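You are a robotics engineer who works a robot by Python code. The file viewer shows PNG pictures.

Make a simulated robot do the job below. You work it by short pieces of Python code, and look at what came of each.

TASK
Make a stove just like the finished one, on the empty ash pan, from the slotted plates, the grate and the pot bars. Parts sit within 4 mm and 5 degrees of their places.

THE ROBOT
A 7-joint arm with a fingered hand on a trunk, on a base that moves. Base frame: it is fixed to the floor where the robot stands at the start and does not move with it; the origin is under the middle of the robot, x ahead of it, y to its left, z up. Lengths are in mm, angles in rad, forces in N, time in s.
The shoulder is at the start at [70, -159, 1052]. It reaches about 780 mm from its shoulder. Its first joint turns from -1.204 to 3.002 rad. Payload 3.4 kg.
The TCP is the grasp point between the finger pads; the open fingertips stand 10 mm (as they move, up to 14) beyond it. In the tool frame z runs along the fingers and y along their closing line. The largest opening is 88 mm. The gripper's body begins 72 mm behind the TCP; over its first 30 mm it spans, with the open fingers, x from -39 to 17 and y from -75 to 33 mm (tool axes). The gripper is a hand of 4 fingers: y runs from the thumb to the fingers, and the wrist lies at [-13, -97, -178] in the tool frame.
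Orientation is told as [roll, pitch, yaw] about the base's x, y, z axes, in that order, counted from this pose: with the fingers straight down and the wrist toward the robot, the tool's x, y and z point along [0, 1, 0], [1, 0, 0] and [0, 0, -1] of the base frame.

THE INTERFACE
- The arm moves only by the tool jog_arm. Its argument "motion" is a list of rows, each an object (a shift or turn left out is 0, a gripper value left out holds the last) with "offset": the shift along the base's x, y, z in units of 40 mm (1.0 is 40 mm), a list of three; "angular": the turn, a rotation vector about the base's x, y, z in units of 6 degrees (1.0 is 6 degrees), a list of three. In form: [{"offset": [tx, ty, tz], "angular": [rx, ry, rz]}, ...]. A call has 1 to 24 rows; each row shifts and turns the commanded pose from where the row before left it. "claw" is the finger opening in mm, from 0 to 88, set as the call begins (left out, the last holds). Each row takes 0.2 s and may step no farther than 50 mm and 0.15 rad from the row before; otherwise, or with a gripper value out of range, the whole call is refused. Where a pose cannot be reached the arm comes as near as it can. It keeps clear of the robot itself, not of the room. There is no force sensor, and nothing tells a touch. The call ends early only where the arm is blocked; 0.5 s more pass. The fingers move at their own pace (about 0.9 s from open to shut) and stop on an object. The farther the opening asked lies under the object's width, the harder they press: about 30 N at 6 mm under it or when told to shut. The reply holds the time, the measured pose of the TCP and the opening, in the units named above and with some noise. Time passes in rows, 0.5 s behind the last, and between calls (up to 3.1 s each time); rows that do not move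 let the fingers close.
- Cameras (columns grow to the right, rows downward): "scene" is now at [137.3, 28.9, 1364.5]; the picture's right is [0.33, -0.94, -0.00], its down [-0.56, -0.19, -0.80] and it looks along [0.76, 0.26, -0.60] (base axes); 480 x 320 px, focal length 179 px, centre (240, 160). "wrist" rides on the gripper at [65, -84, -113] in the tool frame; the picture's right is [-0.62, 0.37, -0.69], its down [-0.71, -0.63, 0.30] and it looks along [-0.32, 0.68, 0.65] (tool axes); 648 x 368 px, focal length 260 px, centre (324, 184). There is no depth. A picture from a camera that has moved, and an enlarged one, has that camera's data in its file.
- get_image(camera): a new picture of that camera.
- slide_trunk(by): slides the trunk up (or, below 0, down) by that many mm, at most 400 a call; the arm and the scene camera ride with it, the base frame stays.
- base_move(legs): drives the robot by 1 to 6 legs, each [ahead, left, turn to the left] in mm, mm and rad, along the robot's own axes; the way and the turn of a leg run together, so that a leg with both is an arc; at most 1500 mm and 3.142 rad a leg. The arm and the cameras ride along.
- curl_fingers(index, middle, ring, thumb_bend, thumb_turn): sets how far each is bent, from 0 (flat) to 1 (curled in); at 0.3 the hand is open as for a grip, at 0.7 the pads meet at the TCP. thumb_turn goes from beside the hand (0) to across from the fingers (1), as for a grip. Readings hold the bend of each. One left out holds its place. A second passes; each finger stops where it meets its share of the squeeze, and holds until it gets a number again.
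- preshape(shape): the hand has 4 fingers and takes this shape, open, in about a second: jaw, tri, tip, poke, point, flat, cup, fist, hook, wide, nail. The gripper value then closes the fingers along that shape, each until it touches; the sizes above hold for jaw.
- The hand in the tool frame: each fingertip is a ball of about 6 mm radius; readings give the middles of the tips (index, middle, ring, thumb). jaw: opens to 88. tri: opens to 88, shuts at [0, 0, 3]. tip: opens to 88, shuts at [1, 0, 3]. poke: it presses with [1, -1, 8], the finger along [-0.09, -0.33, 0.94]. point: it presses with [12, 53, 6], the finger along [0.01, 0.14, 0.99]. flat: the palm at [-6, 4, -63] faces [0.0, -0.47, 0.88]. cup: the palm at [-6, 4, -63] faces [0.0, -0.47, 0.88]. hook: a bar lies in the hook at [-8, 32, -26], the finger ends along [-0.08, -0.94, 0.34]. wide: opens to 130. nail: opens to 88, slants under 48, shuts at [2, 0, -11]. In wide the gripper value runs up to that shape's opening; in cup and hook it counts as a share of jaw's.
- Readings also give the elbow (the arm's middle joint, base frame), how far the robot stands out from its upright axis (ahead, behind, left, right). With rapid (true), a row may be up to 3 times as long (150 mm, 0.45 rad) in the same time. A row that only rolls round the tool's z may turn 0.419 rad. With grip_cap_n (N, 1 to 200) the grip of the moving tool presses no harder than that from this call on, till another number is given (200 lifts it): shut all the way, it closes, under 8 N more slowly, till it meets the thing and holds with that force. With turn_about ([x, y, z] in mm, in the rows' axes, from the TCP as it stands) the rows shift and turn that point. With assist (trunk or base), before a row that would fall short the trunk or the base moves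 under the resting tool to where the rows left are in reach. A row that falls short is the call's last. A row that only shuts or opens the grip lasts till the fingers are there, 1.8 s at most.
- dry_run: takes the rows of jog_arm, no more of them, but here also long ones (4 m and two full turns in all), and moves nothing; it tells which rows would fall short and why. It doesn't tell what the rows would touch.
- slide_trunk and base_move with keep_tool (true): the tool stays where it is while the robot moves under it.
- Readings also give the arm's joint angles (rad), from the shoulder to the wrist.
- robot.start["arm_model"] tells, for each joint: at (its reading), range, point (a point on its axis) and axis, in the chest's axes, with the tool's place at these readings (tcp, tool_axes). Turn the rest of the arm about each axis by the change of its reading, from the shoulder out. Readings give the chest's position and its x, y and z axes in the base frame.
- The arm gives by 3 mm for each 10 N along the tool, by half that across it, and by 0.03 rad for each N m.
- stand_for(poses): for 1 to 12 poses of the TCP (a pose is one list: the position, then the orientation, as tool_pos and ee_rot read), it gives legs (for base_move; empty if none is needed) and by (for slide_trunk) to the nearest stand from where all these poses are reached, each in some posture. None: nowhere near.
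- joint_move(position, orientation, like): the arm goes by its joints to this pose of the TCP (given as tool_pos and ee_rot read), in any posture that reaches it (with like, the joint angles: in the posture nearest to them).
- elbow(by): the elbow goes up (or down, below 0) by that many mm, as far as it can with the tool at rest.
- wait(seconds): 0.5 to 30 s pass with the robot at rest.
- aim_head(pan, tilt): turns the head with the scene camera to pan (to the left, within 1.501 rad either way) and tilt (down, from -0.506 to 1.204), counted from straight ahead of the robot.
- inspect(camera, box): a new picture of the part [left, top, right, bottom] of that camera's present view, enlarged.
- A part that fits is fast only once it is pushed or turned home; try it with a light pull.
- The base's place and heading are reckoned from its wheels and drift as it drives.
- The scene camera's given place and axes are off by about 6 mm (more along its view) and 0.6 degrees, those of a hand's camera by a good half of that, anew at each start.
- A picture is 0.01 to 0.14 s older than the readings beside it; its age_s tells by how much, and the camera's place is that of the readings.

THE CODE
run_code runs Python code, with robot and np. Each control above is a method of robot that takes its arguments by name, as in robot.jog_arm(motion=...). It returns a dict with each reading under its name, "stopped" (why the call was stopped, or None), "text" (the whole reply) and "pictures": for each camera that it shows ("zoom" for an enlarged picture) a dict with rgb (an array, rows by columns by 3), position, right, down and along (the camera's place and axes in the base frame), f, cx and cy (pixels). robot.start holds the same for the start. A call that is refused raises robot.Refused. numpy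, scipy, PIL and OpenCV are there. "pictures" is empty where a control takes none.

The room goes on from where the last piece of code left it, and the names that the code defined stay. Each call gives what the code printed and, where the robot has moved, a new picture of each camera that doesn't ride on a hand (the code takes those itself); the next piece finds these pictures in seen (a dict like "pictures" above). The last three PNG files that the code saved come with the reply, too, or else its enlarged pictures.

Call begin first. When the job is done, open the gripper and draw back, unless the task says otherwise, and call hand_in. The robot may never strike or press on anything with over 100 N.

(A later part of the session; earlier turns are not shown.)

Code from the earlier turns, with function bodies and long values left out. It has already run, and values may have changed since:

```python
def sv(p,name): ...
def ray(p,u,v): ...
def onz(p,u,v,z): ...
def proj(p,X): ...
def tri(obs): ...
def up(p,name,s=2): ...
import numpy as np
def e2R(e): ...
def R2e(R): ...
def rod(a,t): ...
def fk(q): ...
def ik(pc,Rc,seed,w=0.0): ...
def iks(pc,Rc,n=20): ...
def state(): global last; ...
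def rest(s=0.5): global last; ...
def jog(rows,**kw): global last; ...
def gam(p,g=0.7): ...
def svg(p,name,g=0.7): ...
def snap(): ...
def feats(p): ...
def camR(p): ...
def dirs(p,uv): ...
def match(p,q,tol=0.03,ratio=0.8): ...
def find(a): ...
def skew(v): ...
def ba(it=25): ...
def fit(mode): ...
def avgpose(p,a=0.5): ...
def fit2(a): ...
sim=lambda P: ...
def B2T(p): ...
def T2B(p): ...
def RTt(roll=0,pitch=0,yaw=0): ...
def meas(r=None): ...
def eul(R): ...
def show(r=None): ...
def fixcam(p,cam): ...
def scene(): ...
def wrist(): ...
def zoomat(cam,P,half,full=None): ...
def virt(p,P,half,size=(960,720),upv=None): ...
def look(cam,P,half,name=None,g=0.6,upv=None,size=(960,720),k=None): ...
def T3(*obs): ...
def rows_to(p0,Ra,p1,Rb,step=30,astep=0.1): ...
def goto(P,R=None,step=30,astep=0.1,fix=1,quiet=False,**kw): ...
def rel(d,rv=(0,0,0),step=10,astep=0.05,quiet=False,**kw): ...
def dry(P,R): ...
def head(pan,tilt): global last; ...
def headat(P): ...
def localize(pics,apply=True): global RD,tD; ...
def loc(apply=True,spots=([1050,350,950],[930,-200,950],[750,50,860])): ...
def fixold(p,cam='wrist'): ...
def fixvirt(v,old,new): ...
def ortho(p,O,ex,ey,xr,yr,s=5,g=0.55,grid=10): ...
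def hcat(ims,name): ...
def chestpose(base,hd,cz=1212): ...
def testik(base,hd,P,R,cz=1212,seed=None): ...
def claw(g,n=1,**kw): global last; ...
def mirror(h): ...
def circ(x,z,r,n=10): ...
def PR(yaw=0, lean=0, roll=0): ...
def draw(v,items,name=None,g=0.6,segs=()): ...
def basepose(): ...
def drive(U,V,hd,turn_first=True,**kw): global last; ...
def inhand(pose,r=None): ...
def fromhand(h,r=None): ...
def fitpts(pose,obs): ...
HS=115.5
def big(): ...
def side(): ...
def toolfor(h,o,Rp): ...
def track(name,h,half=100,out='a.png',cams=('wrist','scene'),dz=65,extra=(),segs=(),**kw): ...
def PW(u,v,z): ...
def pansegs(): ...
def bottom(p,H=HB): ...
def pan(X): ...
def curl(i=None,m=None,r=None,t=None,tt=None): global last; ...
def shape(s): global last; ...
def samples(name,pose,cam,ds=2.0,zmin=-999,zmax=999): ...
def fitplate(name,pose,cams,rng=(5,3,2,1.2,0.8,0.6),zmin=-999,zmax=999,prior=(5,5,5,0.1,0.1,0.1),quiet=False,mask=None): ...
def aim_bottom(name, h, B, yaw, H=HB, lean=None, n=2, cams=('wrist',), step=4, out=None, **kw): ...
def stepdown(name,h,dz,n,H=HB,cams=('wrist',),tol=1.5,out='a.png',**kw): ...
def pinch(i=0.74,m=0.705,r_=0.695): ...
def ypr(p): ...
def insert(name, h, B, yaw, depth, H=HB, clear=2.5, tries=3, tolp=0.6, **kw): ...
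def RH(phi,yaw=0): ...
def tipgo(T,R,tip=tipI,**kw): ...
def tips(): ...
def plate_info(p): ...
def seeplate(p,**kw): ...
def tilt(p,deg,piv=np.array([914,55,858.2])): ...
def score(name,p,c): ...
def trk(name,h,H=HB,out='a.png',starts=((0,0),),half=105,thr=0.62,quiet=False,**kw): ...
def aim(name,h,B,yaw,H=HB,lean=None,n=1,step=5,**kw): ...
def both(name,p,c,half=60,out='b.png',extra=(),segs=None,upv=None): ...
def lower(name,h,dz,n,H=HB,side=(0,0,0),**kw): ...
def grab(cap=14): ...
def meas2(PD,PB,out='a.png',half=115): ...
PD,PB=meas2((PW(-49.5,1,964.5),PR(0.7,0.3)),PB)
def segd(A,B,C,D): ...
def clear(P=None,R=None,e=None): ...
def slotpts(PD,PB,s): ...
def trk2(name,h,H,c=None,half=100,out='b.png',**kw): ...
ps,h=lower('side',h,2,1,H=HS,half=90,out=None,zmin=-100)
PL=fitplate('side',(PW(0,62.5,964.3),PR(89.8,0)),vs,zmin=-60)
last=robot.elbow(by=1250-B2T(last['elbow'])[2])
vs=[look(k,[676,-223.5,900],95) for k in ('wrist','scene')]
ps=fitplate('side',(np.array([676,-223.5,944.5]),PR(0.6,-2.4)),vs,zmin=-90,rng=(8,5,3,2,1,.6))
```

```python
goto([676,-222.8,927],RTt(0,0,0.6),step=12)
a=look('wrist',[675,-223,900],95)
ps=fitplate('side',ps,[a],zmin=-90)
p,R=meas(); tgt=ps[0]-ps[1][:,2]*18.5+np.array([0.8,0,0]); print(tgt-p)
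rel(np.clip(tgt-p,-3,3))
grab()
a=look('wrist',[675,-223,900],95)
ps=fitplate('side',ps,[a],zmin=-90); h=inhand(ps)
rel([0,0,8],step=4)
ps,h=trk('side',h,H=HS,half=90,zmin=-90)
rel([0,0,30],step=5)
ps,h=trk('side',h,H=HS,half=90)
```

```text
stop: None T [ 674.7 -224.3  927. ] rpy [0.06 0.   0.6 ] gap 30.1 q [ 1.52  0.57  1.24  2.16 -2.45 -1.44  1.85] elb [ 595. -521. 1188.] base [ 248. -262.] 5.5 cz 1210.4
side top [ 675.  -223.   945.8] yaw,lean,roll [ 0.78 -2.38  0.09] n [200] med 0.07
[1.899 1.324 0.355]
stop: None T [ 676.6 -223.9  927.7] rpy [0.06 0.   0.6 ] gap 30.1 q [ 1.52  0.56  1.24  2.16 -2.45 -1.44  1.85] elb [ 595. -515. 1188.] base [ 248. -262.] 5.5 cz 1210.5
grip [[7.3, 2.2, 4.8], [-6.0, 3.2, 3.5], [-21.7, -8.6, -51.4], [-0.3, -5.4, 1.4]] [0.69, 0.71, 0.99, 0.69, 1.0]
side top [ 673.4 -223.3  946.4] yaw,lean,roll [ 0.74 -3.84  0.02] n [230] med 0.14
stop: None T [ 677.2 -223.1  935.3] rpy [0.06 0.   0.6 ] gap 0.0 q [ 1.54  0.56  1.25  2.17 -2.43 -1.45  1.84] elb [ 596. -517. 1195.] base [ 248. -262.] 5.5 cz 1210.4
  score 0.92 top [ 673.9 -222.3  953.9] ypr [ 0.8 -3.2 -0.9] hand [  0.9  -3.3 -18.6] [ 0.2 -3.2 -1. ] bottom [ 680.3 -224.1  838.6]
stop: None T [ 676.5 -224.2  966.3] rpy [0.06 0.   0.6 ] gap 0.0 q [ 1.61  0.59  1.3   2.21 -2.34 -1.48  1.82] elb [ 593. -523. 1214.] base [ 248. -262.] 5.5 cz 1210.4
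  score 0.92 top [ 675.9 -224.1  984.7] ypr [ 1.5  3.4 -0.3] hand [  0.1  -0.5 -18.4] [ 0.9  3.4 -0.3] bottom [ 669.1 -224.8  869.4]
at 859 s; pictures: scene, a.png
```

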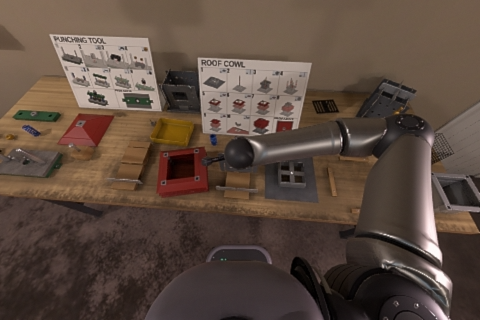

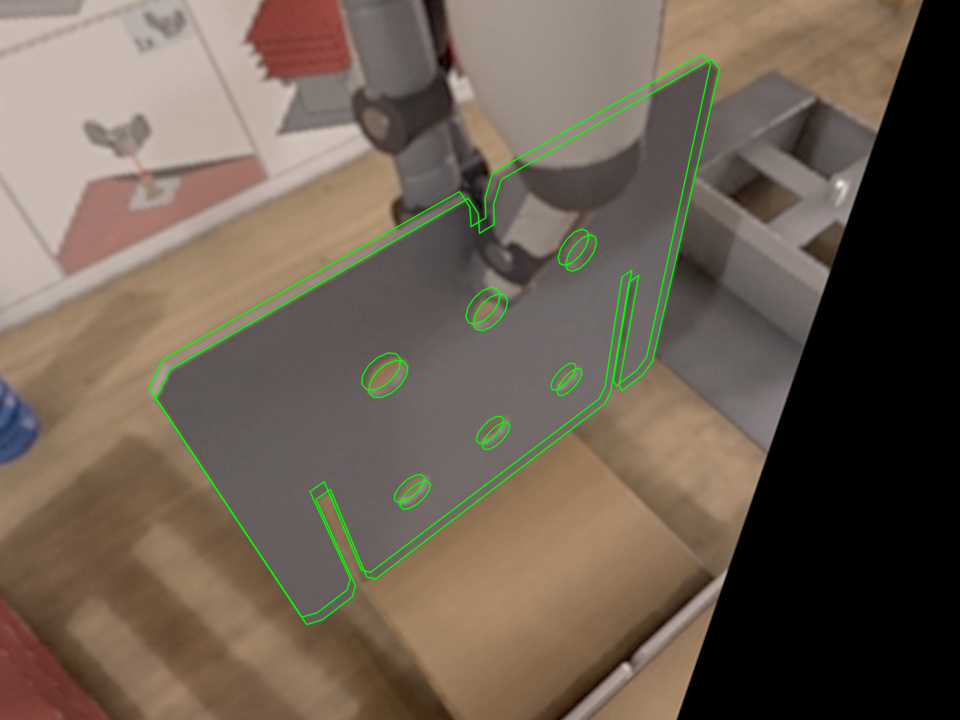

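```python
rel([0,0,60],step=10)
ps,h=trk('side',h,H=HS,half=90,out=None)
drive(465,70,22)
ps,h=trk('side',h,H=HS,half=90)
headat(PW(0,0,900))
loc()
show()
print(dry([880,60,1045],RTt(0,0,-90)))
bp,bh=basepose()
testik(bp,np.degrees(bh),PW(0,-61.5,1075),RTt(0,-3,-90))
testik(bp,np.degrees(bh),PW(0,-61.5,947),RTt(0,-3,-90))
ps,h=trk('side',h,H=HS,half=90)
```

```text
stop: None T [ 676.  -224.8 1023.7] rpy [0.06 0.   0.6 ] gap 0.0 q [ 1.68  0.61  1.41  2.24 -2.2  -1.54  1.76] elb [ 592. -524. 1243.] base [ 248. -262.] 5.5 cz 1219.4
  score 0.86 top [ 675.5 -224.  1041.4] ypr [ 1.4  3.6 -0.3] hand [  0.9  -0.5 -17.7] [ 0.8  3.6 -0.4] bottom [ 668.3 -224.8  926.2]
stop: None T [ 862.6  238.2 1026.3] rpy [-0.11  0.17 17.67] gap 0.0 q [ 1.69  0.61  1.41  2.24 -2.19 -1.55  1.76] elb [ 869.  -78. 1242.] base [464.  72.] 22.1 cz 1218.9
  score 0.84 top [ 861.3  238.3 1043.5] ypr [18.5  3.2  0. ] hand [  0.5  -1.3 -17.2] [0.9 3.  0.1] bottom [855.3 236.3 928.2]
localize: dyaw 0.01 deg, d 0.2 4.9; inliers 343 of 594, med 0.48
stop: None T [ 861.8  239.4 1027. ] rpy [-0.06  0.06 17.68] gap 0.0 q [ 1.69  0.61  1.41  2.24 -2.19 -1.54  1.75] elb [ 869.  -74. 1242.] base [464.  77.] 22.1 cz 1218.8
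every row is in reach
[464.124  76.929] 22.09357149933813 [1059.251   18.105 1075.   ] err 0.0 [ 1.9   0.66  1.14  1.3  -1.68 -2.    2.46] elb [ 856.  -97. 1279.] wr [1047.  124. 1247.]
[464.124  76.929] 22.09357149933813 [1059.251   18.105  947.   ] err 0.0 [ 1.58  0.65  1.23  1.25 -1.84 -1.84  2.55] elb [ 865.  -90. 1206.] wr [1047.  124. 1119.]
  score 0.85 top [ 861.2  240.4 1044.1] ypr [18.5  3.6 -0.3] hand [  1.1  -0.3 -17.1] [ 0.8  3.5 -0.3] bottom [854.7 237.5 928.8]
at 865 s; pictures: scene, a.png
```

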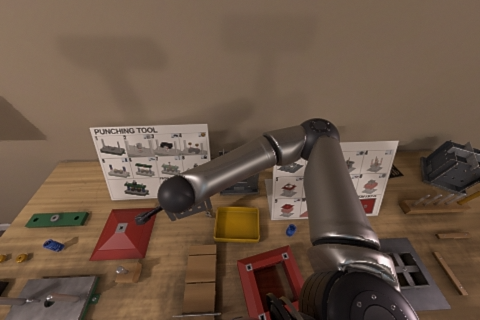

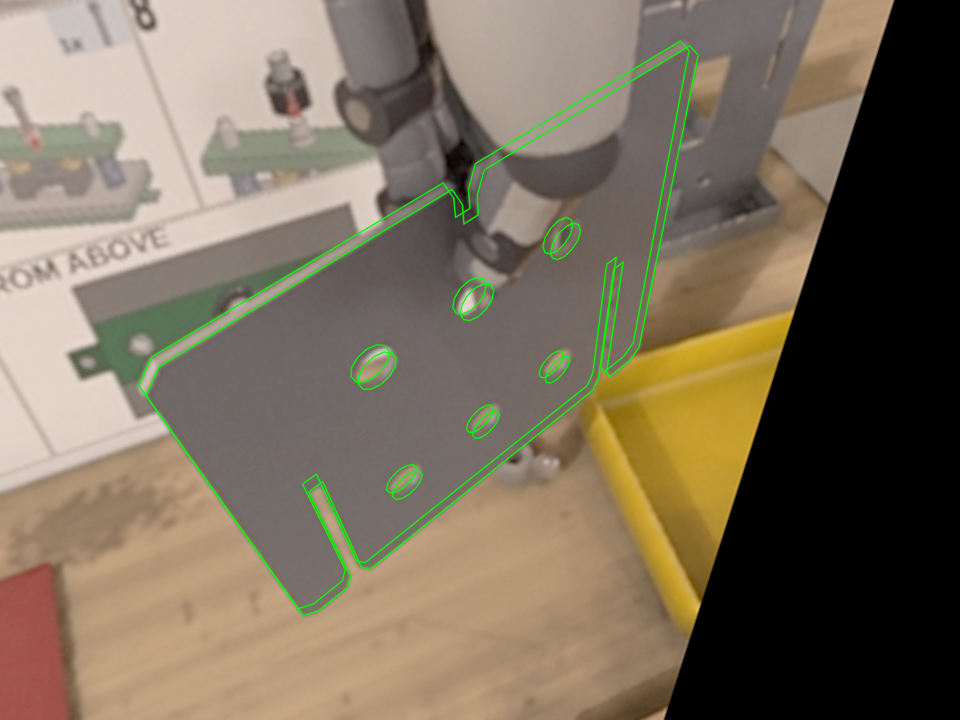

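```python
goto([880,80,1040],RTt(0,0,-90),step=12,astep=0.07,fix=0)
ps,h=trk('side',h,H=HS,half=90,out=None)
rel([0,0,45],step=10)
ps,h=trk('side',h,H=HS,half=90,out=None)
ps,h=aim('side',h,PW(0,-35,984),-89.8,H=HS,lean=2,step=12,half=90,out=None)
show(); clear()
headat(PW(0,-30,950))
vs=both('side',ps,PW(0,-30,985),half=120,out='b.png',extra=[('door',PD,(255,255,0)),('back',PB,(255,255,0))],segs=[])
```

```text
stop: None T [ 879.    79.5 1039.6] rpy [ -0.23   0.34 -90.15] gap 0.0 q [ 2.42  0.38  0.61  2.03 -1.02 -1.49  3.01] elb [ 801.  -52. 1397.] base [464.  77.] 22.1 cz 1212.3
  score 0.93 top [ 878.2   79.6 1057.6] ypr [-89.1   3.7  -0.7] hand [ -0.9  -0.2 -18. ] [ 1.   3.4 -0.5] bottom [876.5  87.2 942.3]
stop: None T [ 878.8   79.8 1084.8] rpy [ -0.23   0.34 -90.03] gap 0.0 q [ 2.58  0.31  0.56  2.01 -0.89 -1.51  2.88] elb [ 767.  -48. 1430.] base [464.  77.] 22.1 cz 1212.2
  score 0.91 top [ 877.8   80.1 1102.8] ypr [-89.    3.8  -0.6] hand [ -1.1  -0.4 -18. ] [ 1.   3.5 -0.4] bottom [876.5  87.8 987.6]
  score 0.92 top [1057.9   40.2 1100.5] ypr [-89.1   2.4   0. ] hand [ -0.7  -0.4 -18. ] [ 1.5  4.2 -0.3] bottom [1057.9   45.   985.1]
stop: None T [1058.7   39.2 1082.6] rpy [  0.34  -1.78 -90.66] gap 0.0 q [ 2.27  0.3   0.4   1.29 -1.05 -1.59  2.4 ] elb [ 823.  -23. 1364.] base [464.  77.] 22.1 cz 1210.9
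  wrist [1046.  142. 1257.] elb [ 823.  -23. 1364.] forearm-board [240, 240, 200, 200] cam-board [220, 220, 126, 126] cam [1124.  154. 1206.]
at 879 s; pictures: scene, b.png
```

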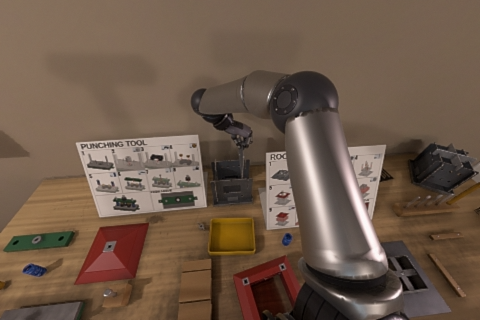

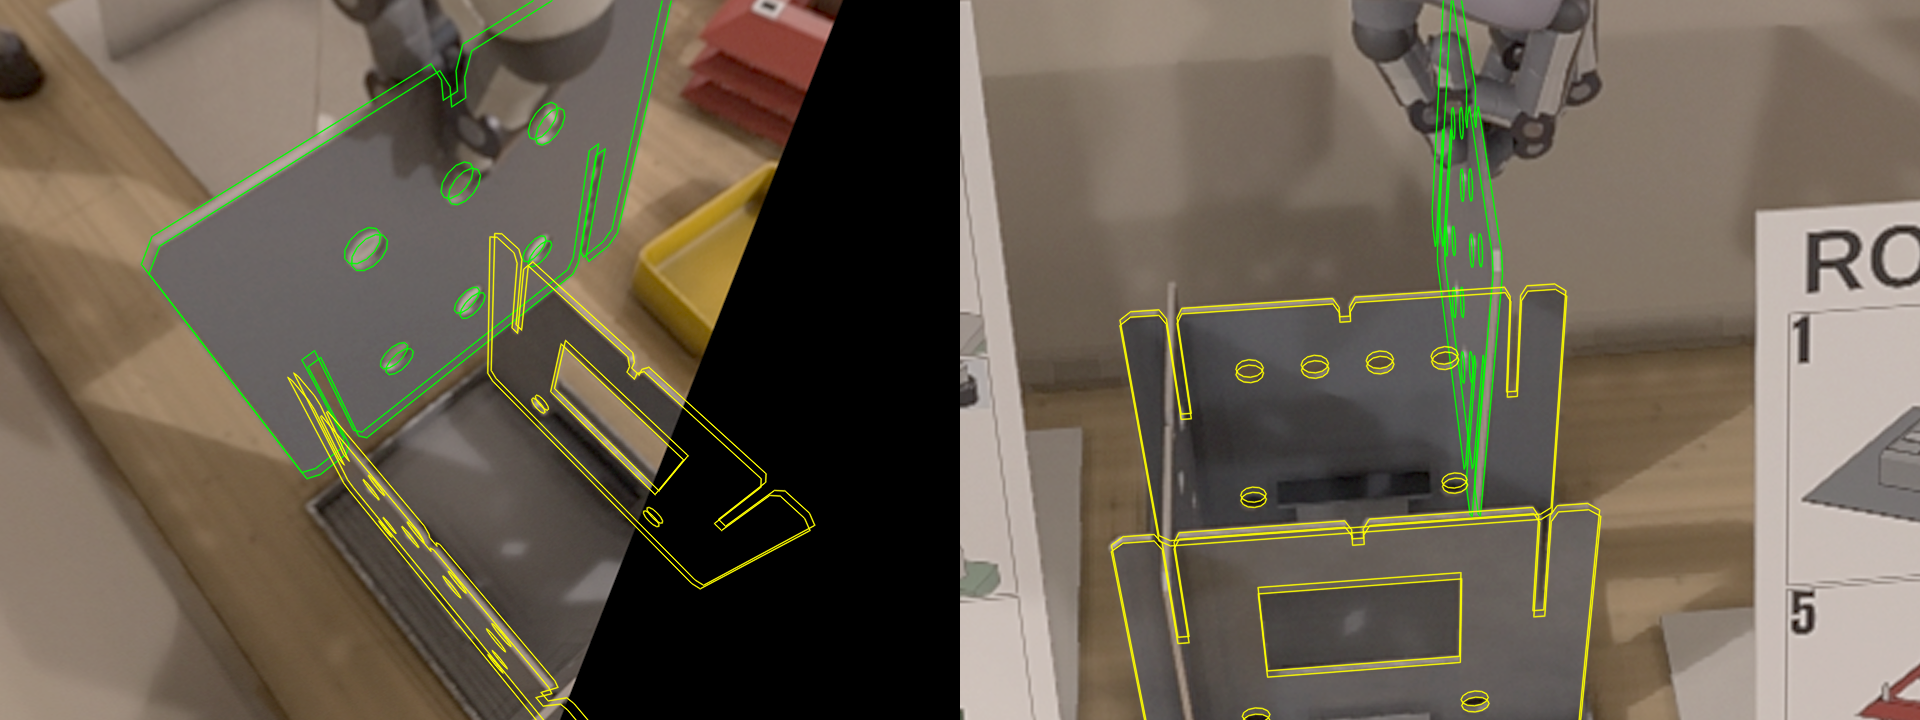

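```python
PD2=fitplate('door',PD,[vs[1]],prior=(1,3,1,0.01,0.02,0.02)); PB2=fitplate('back',PB,[vs[1]],zmin=-70,prior=(1,3,1,0.01,0.02,0.02))
ps2=fitplate('side',ps,vs); h=inhand(ps2)
sp=slotpts(PD2,PB2,-1); print([pan(x) for x in sp])
mid=pan((sp[0]+sp[1])/2); yw=np.degrees(np.arctan2(*(sp[1]-sp[0])[1::-1]))-90; print(mid,yw)
Rp=PR(yw,1.5); P,R=toolfor(h,PW(-0.3,mid[1],978)+Rp[:,2]*HS,Rp); print(P,eul(R))
goto(P,R,step=5,astep=0.02,fix=0); rest(0.5)
ps,h=trk2('side',h,HS,out=None)
P,R=toolfor(h,PW(-0.3,mid[1],969)+Rp[:,2]*HS,Rp); print(P,eul(R))
goto(P,R,step=4,astep=0.02,fix=0); rest(0.5)
ps,h=trk2('side',h,HS)
b=look('scene',PW(0,-61,965),50); a=look('wrist',PW(0,-61,965),70)
hcat([draw(a,[]),draw(b,[])],'c.png'); clear()
```

```text
door top [1008.6   80.7  965.2] yaw,lean,roll [ 0.66  0.28 -0.12] n [381] med 0.2
back top [1106.6   79.8  966.2] yaw,lean,roll [-179.21    1.18    0.04] n [253] med 0.2
side top [1057.7   39.4 1099.4] yaw,lean,roll [-89.33   2.47   0.06] n [342, 282] med 0.18
[array([-50. , -59.8, 965.3]), array([ 48.2, -61.9, 966.2])]
[ -0.9 -60.8 965.8] -90.51941955128976
[1059.88    15.25  1076.611] [  0.304  -2.75  -91.854]
stop: None T [1060.8   17.6 1076.3] rpy [  0.23  -2.69 -92.27] gap 0.0 q [ 2.27  0.32  0.36  1.3  -1.06 -1.58  2.4 ] elb [ 827.  -31. 1364.] base [464.  77.] 22.1 cz 1210.9
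  top [   1.6  -63.2 1093.7] bottom [  1.1 -59.9 978.2] ypr [-91.    1.7  -0.3] hand [ -0.6   0.2 -16.8] tcp [   2.2  -63.8 1076.9]
[1059.633   15.146 1067.692] [  0.527  -2.849 -91.789]
stop: None T [1059.7   15.5 1067.1] rpy [  0.74  -2.75 -91.81] gap 0.0 q [ 2.26  0.34  0.37  1.34 -1.09 -1.56  2.43] elb [ 827.  -39. 1361.] base [464.  77.] 22.1 cz 1210.5
  top [   0.5  -63.7 1084.2] bottom [  0.4 -60.2 968.8] ypr [-90.8   1.7  -0.1] hand [  0.4   0.2 -17.2] tcp [   0.3  -64.3 1067. ]
  wrist [1048.  121. 1240.] elb [ 827.  -39. 1361.] forearm-board [216, 216, 191, 191] cam-board [196, 196, 121, 121] cam [1127.  131. 1189.]
at 883 s; pictures: scene, b.png, c.png
```

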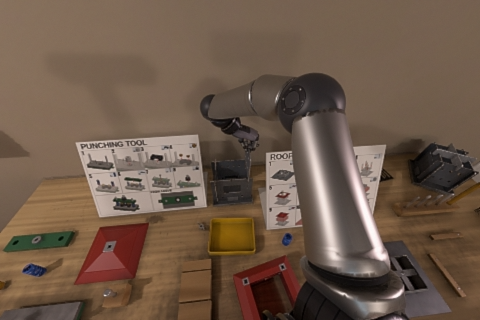

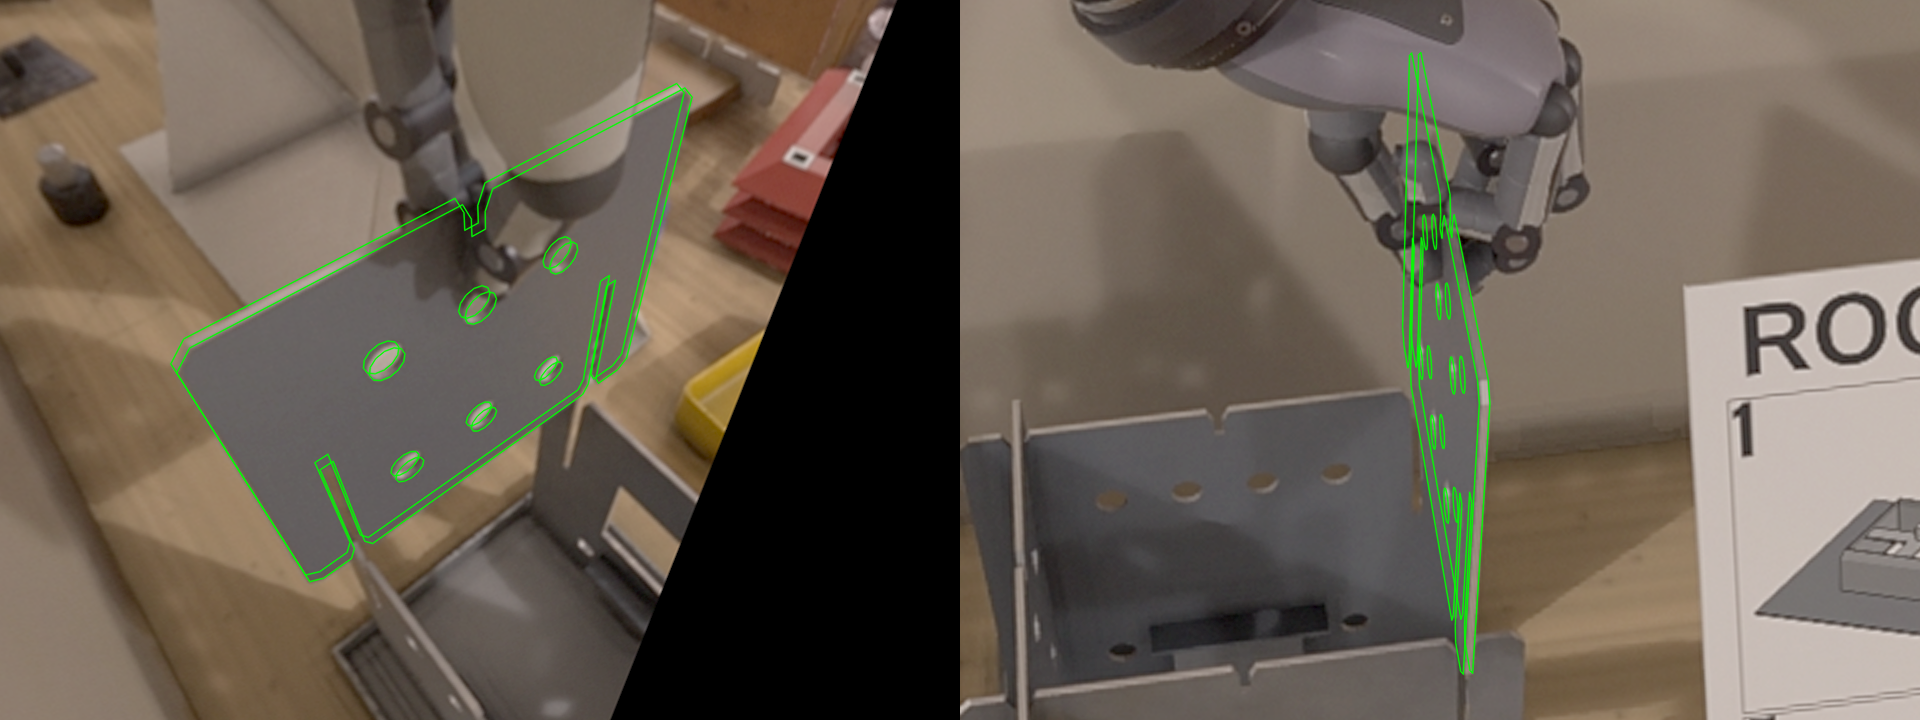

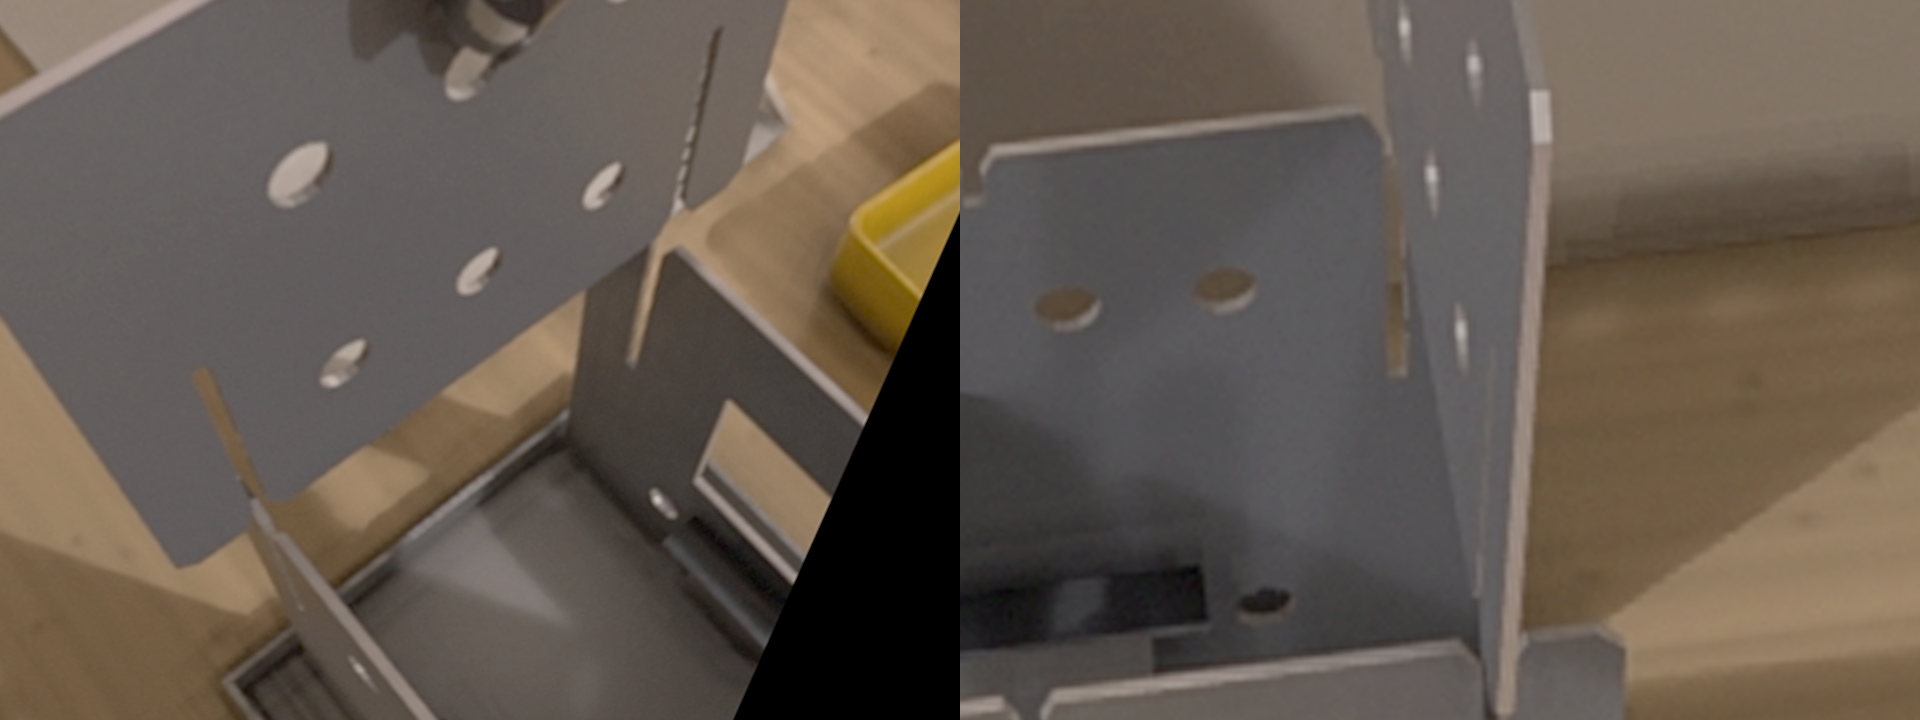

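```python
ps,h=lower('side',h,4,4,H=HS,side=(-0.1,0.1,0),half=90,out=None)
ps,h=trk2('side',h,HS,out=None)
def steer(name,h,H,uv,dz,n,gain=0.6,**kw):
    p=fromhand(h)
    for k in range(n):
        e=PW(uv[0],uv[1],0)-p[0]; e[2]=0; e=np.clip(gain*e,-1.2,1.2)
        z0=bottom(p,H)[2]; rel(e+[0,0,-dz],step=2.5,quiet=True); p,h=trk(name,h,H=H,quiet=True,half=90,out=None,**kw); z1=bottom(p,H)[2]
        print('   top',pan(p[0]),'bottom',pan(bottom(p,H)),'ypr',ypr(p).round(1),'hand',h[0].round(1))
        if z0-z1<dz*0.4: print('   blocked'); break
    return p,h
ps,h=steer('side',h,HS,(-0.3,-60.8),8,5)
ps,h=trk2('side',h,HS); clear()
```

```text
bottom [ -0.1 -59.5 965.2] ypr [-90.4   1.5   0. ] hand [  0.1  -0.3 -17.8] tcp [  -0.1  -63.7 1062.9]
   bottom [  0.6 -60.  961.8] ypr [-90.5   1.5  -0.1] hand [  0.3  -1.1 -17.4] tcp [   0.5  -65.  1059.9]
   bottom [ -0.3 -60.2 956.4] ypr [-90.4   1.5   0.2] hand [  0.3  -0.3 -17.9] tcp [  -0.8  -64.3 1054. ]
   bottom [  0.5 -60.6 953. ] ypr [-90.5   1.5   0.1] hand [  0.7   0.1 -17.3] tcp [  -0.2  -64.3 1051.2]
  top [   0.2  -64.  1068.1] bottom [  0.4 -60.9 952.7] ypr [-90.5   1.5   0.1] hand [  0.7   0.5 -16.9] tcp [  -0.2  -64.3 1051.2]
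   top [  -0.2  -62.  1061.1] bottom [ -0.  -58.9 945.7] ypr [-90.6   1.5   0.1] hand [ -0.6  -0.5 -17.4]
   top [   0.5  -60.9 1052.8] bottom [  0.8 -57.7 937.3] ypr [-90.3   1.6   0.1] hand [ -0.5  -0.1 -17.5]
   top [  -0.9  -60.8 1044.8] bottom [ -0.  -57.5 929.3] ypr [-90.3   1.7   0.4] hand [ -0.6  -0.6 -16.8]
   top [  -1.1  -61.5 1037.1] bottom [ -0.6 -57.9 921.6] ypr [-90.2   1.8   0.2] hand [  0.1  -0.9 -16.6]
   top [   0.6  -61.6 1027.9] bottom [  0.2 -57.6 912.5] ypr [-90.1   2.   -0.3] hand [  0.5   0.2 -17.1]
  top [   0.7  -62.  1027.2] bottom [  0.1 -58.4 911.8] ypr [-90.5   1.8  -0.3] hand [  0.5   0.5 -16.4] tcp [   0.3  -62.2 1010.8]
  wrist [1047.  123. 1184.] elb [ 843.  -27. 1336.] forearm-board [181, 181, 149, 149] cam-board [179, 179, 77, 77] cam [1126.  133. 1133.]
at 892 s; pictures: scene, b.png
```

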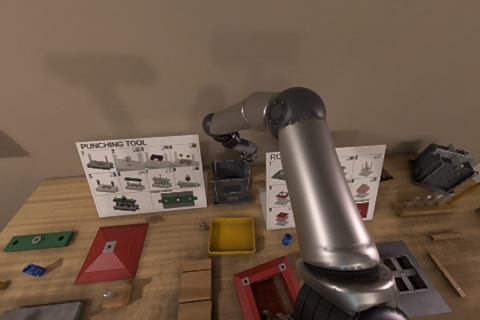

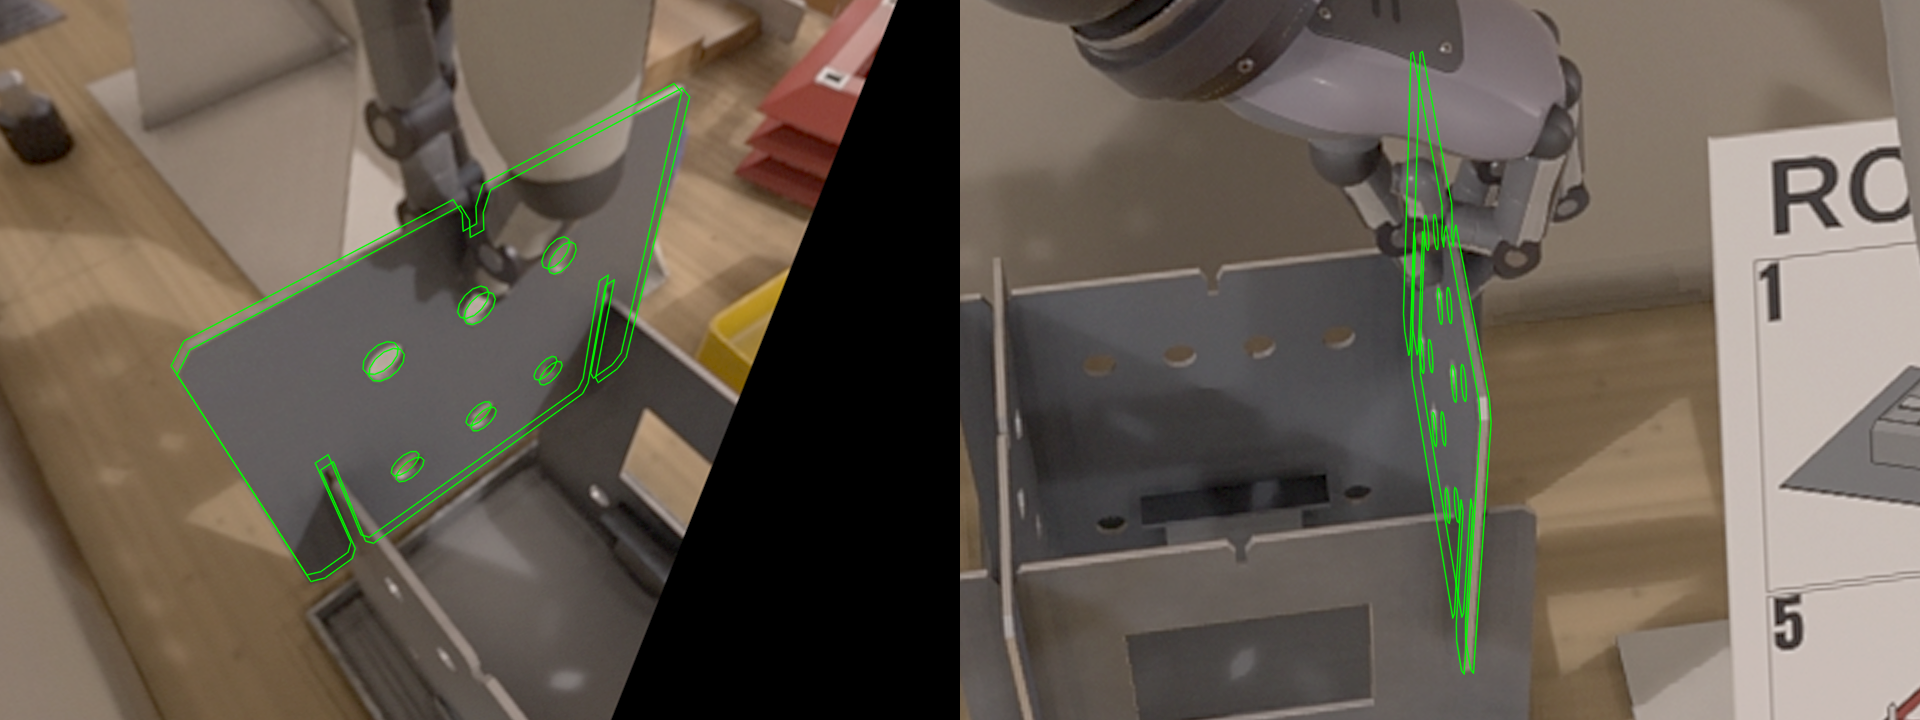

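```python
rel([-0.4,0.7,0],rv=(-2.2,0,0),step=2,astep=0.02)
ps,h=trk2('side',h,HS,out=None)
ps,h=steer('side',h,HS,(-0.3,-60.8),4,6,zmin=-100)
ps,h=trk2('side',h,HS); clear()
```

```text
stop: None T [1057.6   17.6 1011.7] rpy [  0.8   -5.04 -91.81] gap 0.0 q [ 2.14  0.29  0.34  1.32 -1.1  -1.48  2.5 ] elb [ 842.  -18. 1335.] base [464.  77.] 22.1 cz 1210.5
  top [  -1.2  -60.8 1029.1] bottom [ -1.4 -62.  913.6] ypr [-90.5  -0.6  -0.1] hand [  0.7   0.3 -17.4] tcp [  -1.7  -62.  1011.7]
   top [   0.1  -58.7 1025.2] bottom [ -0.5 -62.7 909.8] ypr [-90.4  -2.   -0.3] hand [ -0.6  -0.5 -17.6]
   top [  -0.   -59.6 1020.6] bottom [ -0.4 -63.4 905.1] ypr [-90.7  -1.9  -0.1] hand [  0.2  -0.3 -18. ]
   top [   0.3  -60.2 1016.5] bottom [  0.3 -63.7 901. ] ypr [-90.6  -1.7   0. ] hand [  0.7  -0.6 -17.7]
   top [  -0.8  -61.9 1012.8] bottom [ -0.8 -63.  897.4] ypr [-90.8  -0.5   0. ] hand [  0.4  -0.4 -17.5]
   top [  -1.   -61.9 1008.4] bottom [ -0.8 -64.  892.9] ypr [-90.7  -1.    0.1] hand [  0.4   0.1 -17.2]
   top [   0.9  -61.1 1005.6] bottom [  0.2 -64.  890.2] ypr [-90.8  -1.4  -0.3] hand [  0.6   0.1 -17. ]
  top [   1.   -61.  1006.6] bottom [  0.8 -61.7 891.1] ypr [-90.2  -0.4  -0.1] hand [  0.7   0.  -17.9] tcp [  0.4 -62.5 988.7]
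  wrist [1048.  130. 1157.] elb [ 851.  -12. 1319.] forearm-board [171, 171, 128, 128] cam-board [179, 179, 58, 58] cam [1127.  138. 1106.]
at 898 s; pictures: scene, b.png
```

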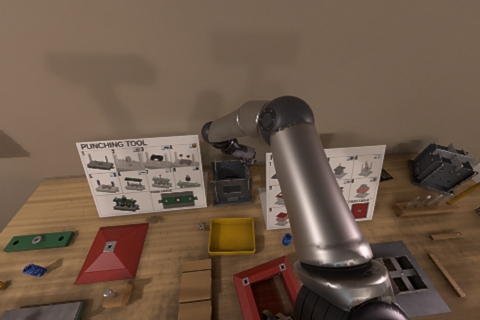

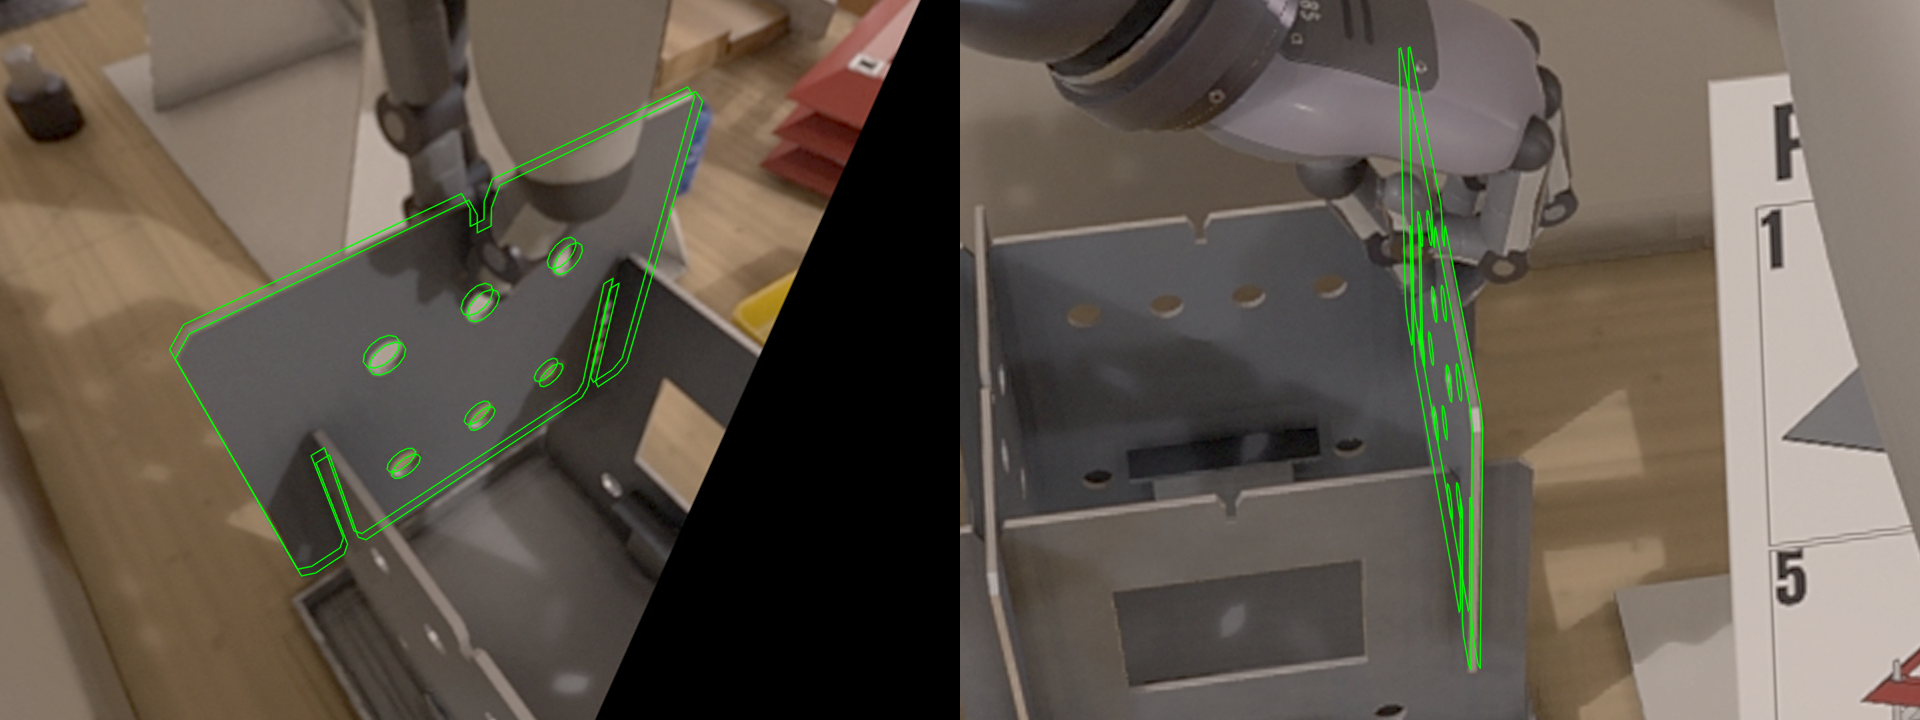

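```python
rel([0,0,0],rv=(0.7,0,0),step=2,astep=0.02,quiet=True)
ps,h=steer('side',h,HS,(-0.3,-60.8),7,5,gain=0.4,zmin=-100)
clear()
ps,h=lower('side',h,3,4,H=HS,half=90,out=None,zmin=-100)
ps,h=trk2('side',h,HS); clear()
```

```text
top [ -0.1 -61.2 996.8] bottom [ -0.3 -64.1 881.3] ypr [-90.7  -1.4  -0.1] hand [  1.3  -0.3 -17.1]
   top [ -1.5 -59.7 991.9] bottom [ -0.4 -64.4 876.5] ypr [-90.3  -2.3   0.6] hand [  0.   -0.5 -18.1]
   top [  0.2 -60.1 983.6] bottom [  0.8 -63.6 868.1] ypr [-90.5  -1.7   0.3] hand [ -0.5  -0.6 -17.3]
   top [  1.4 -60.9 976.1] bottom [  1.  -63.  860.6] ypr [-90.2  -1.   -0.2] hand [  0.    0.2 -17. ]
   top [ -0.4 -62.3 969.2] bottom [ -0.  -64.1 853.7] ypr [-90.3  -0.9   0.2] hand [ -0.1  -0.7 -17.3]
  wrist [1047.  127. 1121.] elb [ 856.   -7. 1299.] forearm-board [151, 151, 115, 114] cam-board [179, 179, 59, 57] cam [1126.  135. 1071.]
   bottom [  0.1 -62.1 850.8] ypr [-90.1  -0.5   0.2] hand [ -0.4   0.  -17. ] tcp [  0.4 -62.4 949.4]
   bottom [ -0.7 -63.2 847.5] ypr [-90.6  -0.9   0.3] hand [ -0.4  -0.1 -17.1] tcp [ -0.6 -62.8 945.9]
   bottom [ -1.9 -62.2 847.6] ypr [-90.4  -1.   -0.1] hand [  0.3   0.2 -17.1] tcp [ -1.7 -61.4 946. ]
   blocked
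  top [ -1.6 -61.6 962.1] bottom [ -2.3 -61.8 846.6] ypr [-90.1  -0.1  -0.3] hand [  0.5   1.5 -16.1] tcp [ -1.7 -61.4 946. ]
  wrist [1045.  130. 1115.] elb [ 855.   -5. 1296.] forearm-board [151, 151, 113, 112] cam-board [181, 181, 58, 54] cam [1124.  138. 1065.]
at 905 s; pictures: scene, b.png
```

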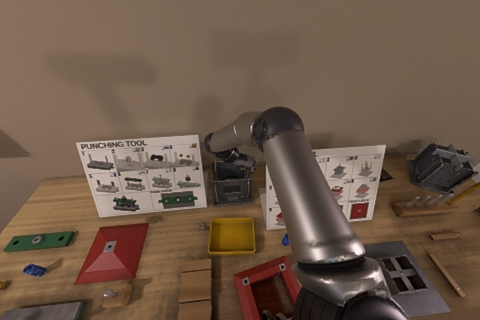

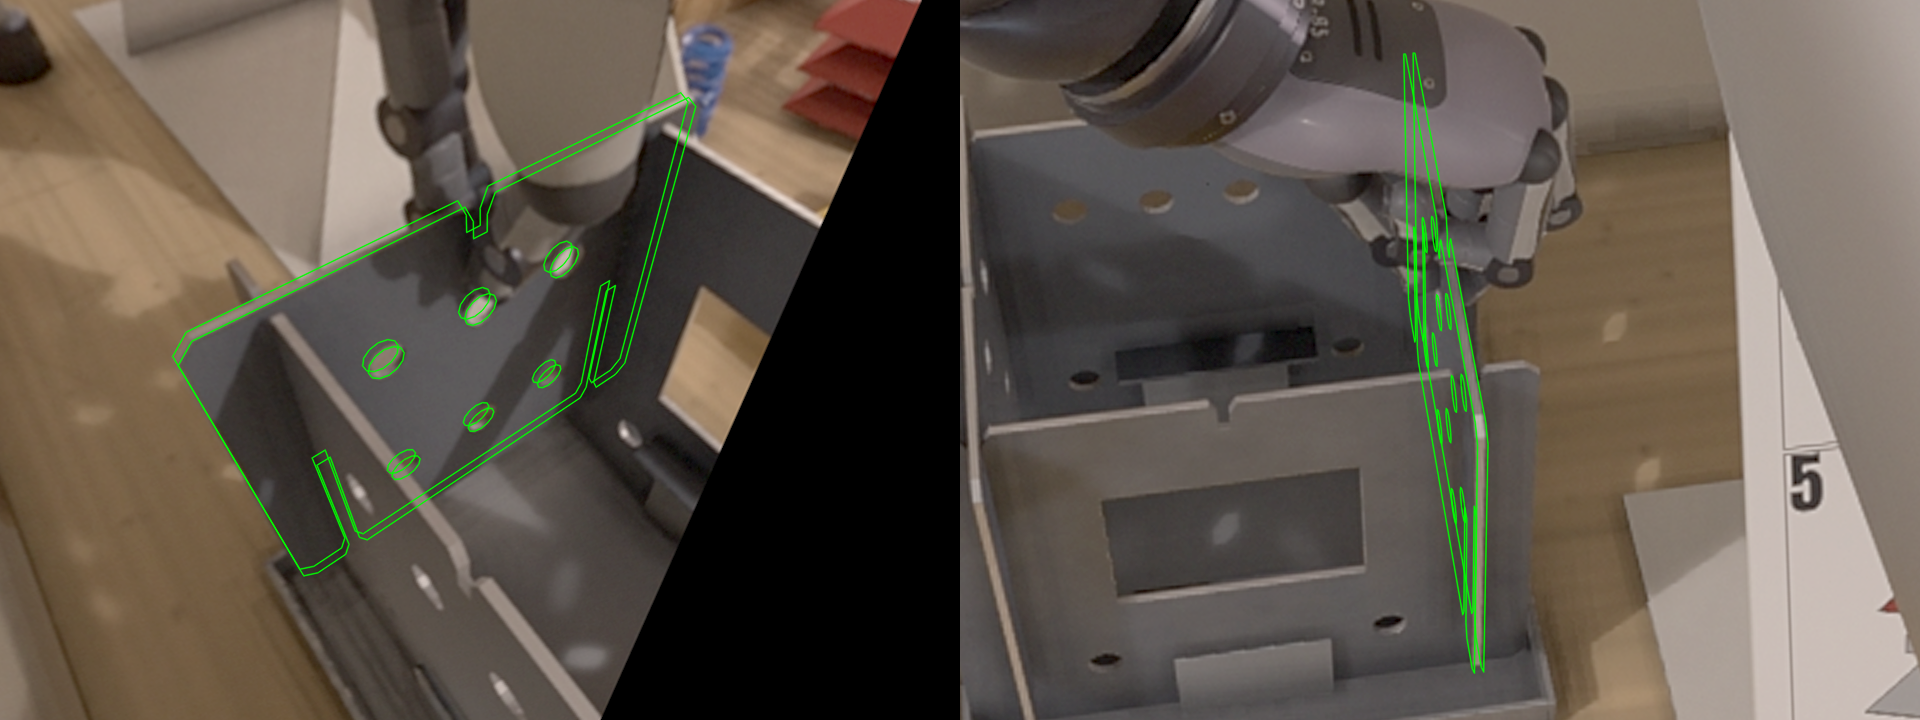

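```python
rel([0,0,2],quiet=True)
claw(16,3); print(tips())
rel([0,0,40],step=8)
rel([0,25,50],step=12)
clear()
vs=[look(k,PW(0,0,920),120) for k in ('wrist','scene')]
hcat([draw(v,[]) for v in vs],'b.png')
```

```text
[[1064.895    3.226  945.23 ]
 [1050.779    2.847  944.956]
 [1037.219   28.17   993.164]
 [1059.012   32.322  942.769]]
stop: None T [1058.4   18.1  986.2] rpy [  0.97  -4.64 -91.81] gap 15.9 q [ 2.08  0.3   0.35  1.31 -1.12 -1.44  2.53] elb [ 846.  -14. 1322.] base [464.  77.] 22.1 cz 1211.0
stop: None T [1058.    43.2 1035.6] rpy [  0.97  -4.64 -91.81] gap 15.9 q [ 2.15  0.26  0.39  1.27 -1.08 -1.55  2.48] elb [ 837.   -9. 1339.] base [464.  77.] 22.1 cz 1212.9
  wrist [1045.  155. 1205.] elb [ 837.   -9. 1339.] forearm-board [214, 214, 154, 154] cam-board [207, 207, 76, 76] cam [1125.  163. 1154.]
at 910 s; pictures: scene, b.png
```

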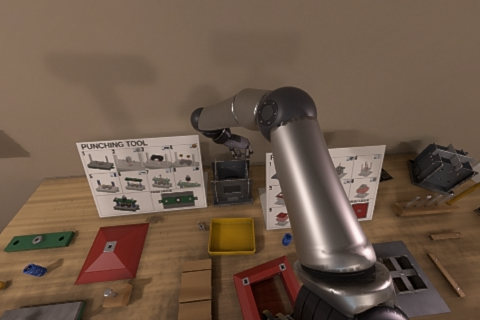

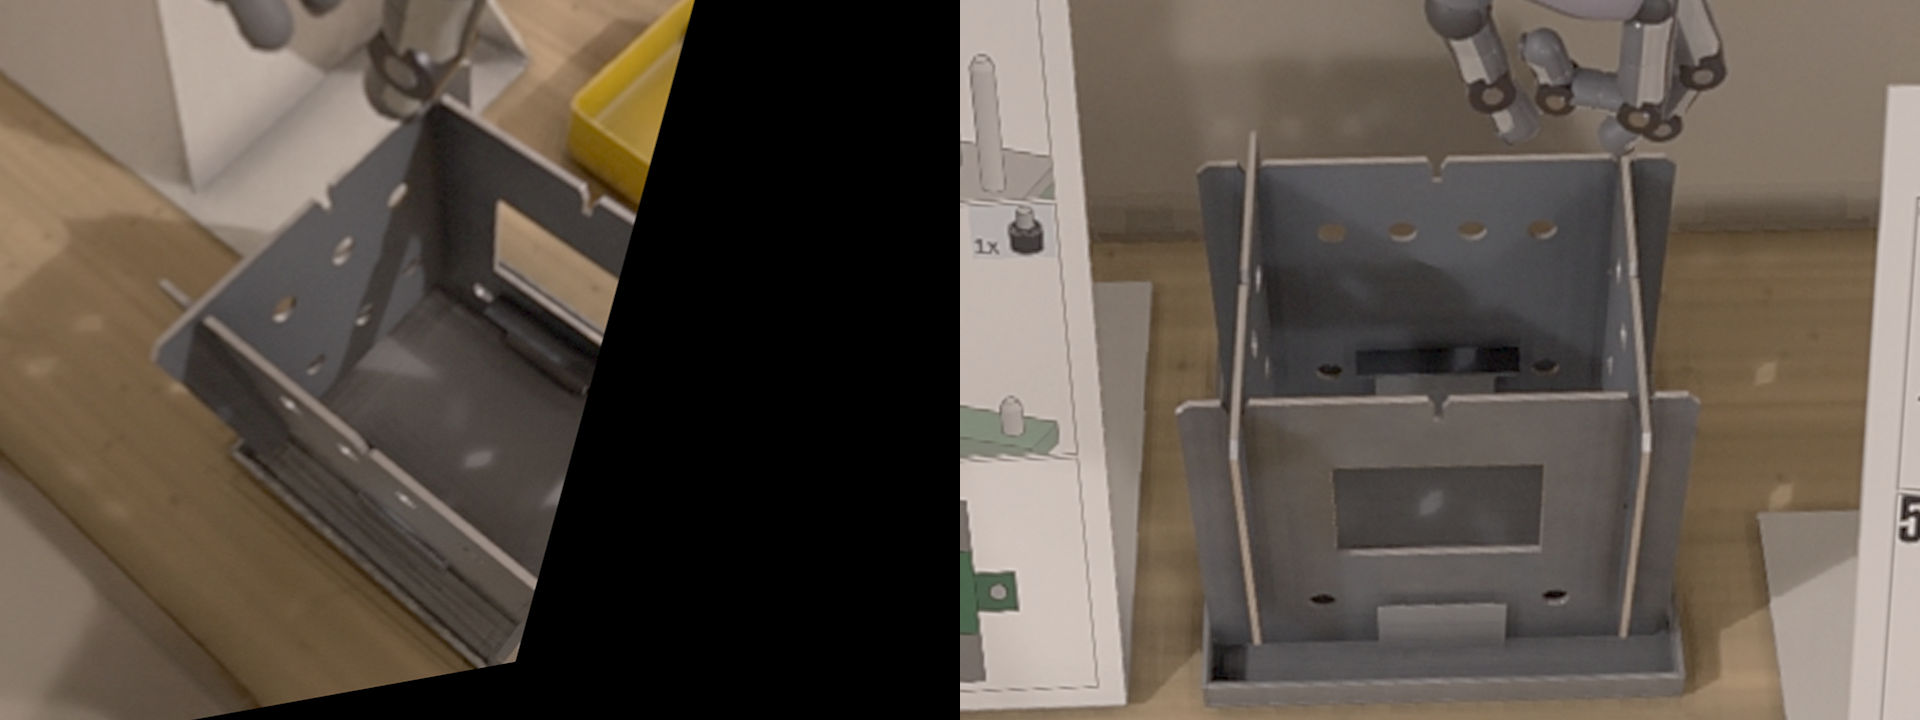

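```python
rel([0,0,25],step=12,quiet=True)
goto([920,80,1070],RTt(0,0,-70),step=25,fix=0)
drive(300,77,22)
drive(300,-560,22)
headat([950,-450,900]); loc(); show()
v=look('scene',[1020,-660,850],260,'a.png')
```

```text
stop: None T [ 918.9   80.6 1072.5] rpy [ -0.06   0.23 -70.04] gap 15.9 q [ 2.57  0.32  0.52  2.02 -1.12 -1.39  2.62] elb [ 775.  -47. 1427.] base [464.  77.] 22.1 cz 1212.6
stop: None T [ 753.4   79.5 1071.4] rpy [ -0.17   0.23 -69.87] gap 15.9 q [ 2.56  0.32  0.52  2.02 -1.12 -1.39  2.63] elb [ 609.  -50. 1427.] base [303.  74.] 22.3 cz 1214.1
stop: None T [ 754.3 -555.7 1071.6] rpy [ -0.06   0.29 -70.32] gap 15.9 q [ 2.56  0.32  0.51  2.02 -1.12 -1.39  2.62] elb [ 611. -681. 1429.] base [ 304. -551.] 22.0 cz 1212.4
localize: dyaw -0.57 deg, d 3.8 -5.8; inliers 957 of 1251, med 0.61
stop: None T [ 752.5 -559.4 1071.7] rpy [ -0.06   0.29 -70.89] gap 15.9 q [ 2.56  0.32  0.52  2.02 -1.12 -1.39  2.63] elb [ 608. -684. 1429.] base [ 302. -551.] 21.5 cz 1212.4
at 920 s; pictures: scene, a.png
```

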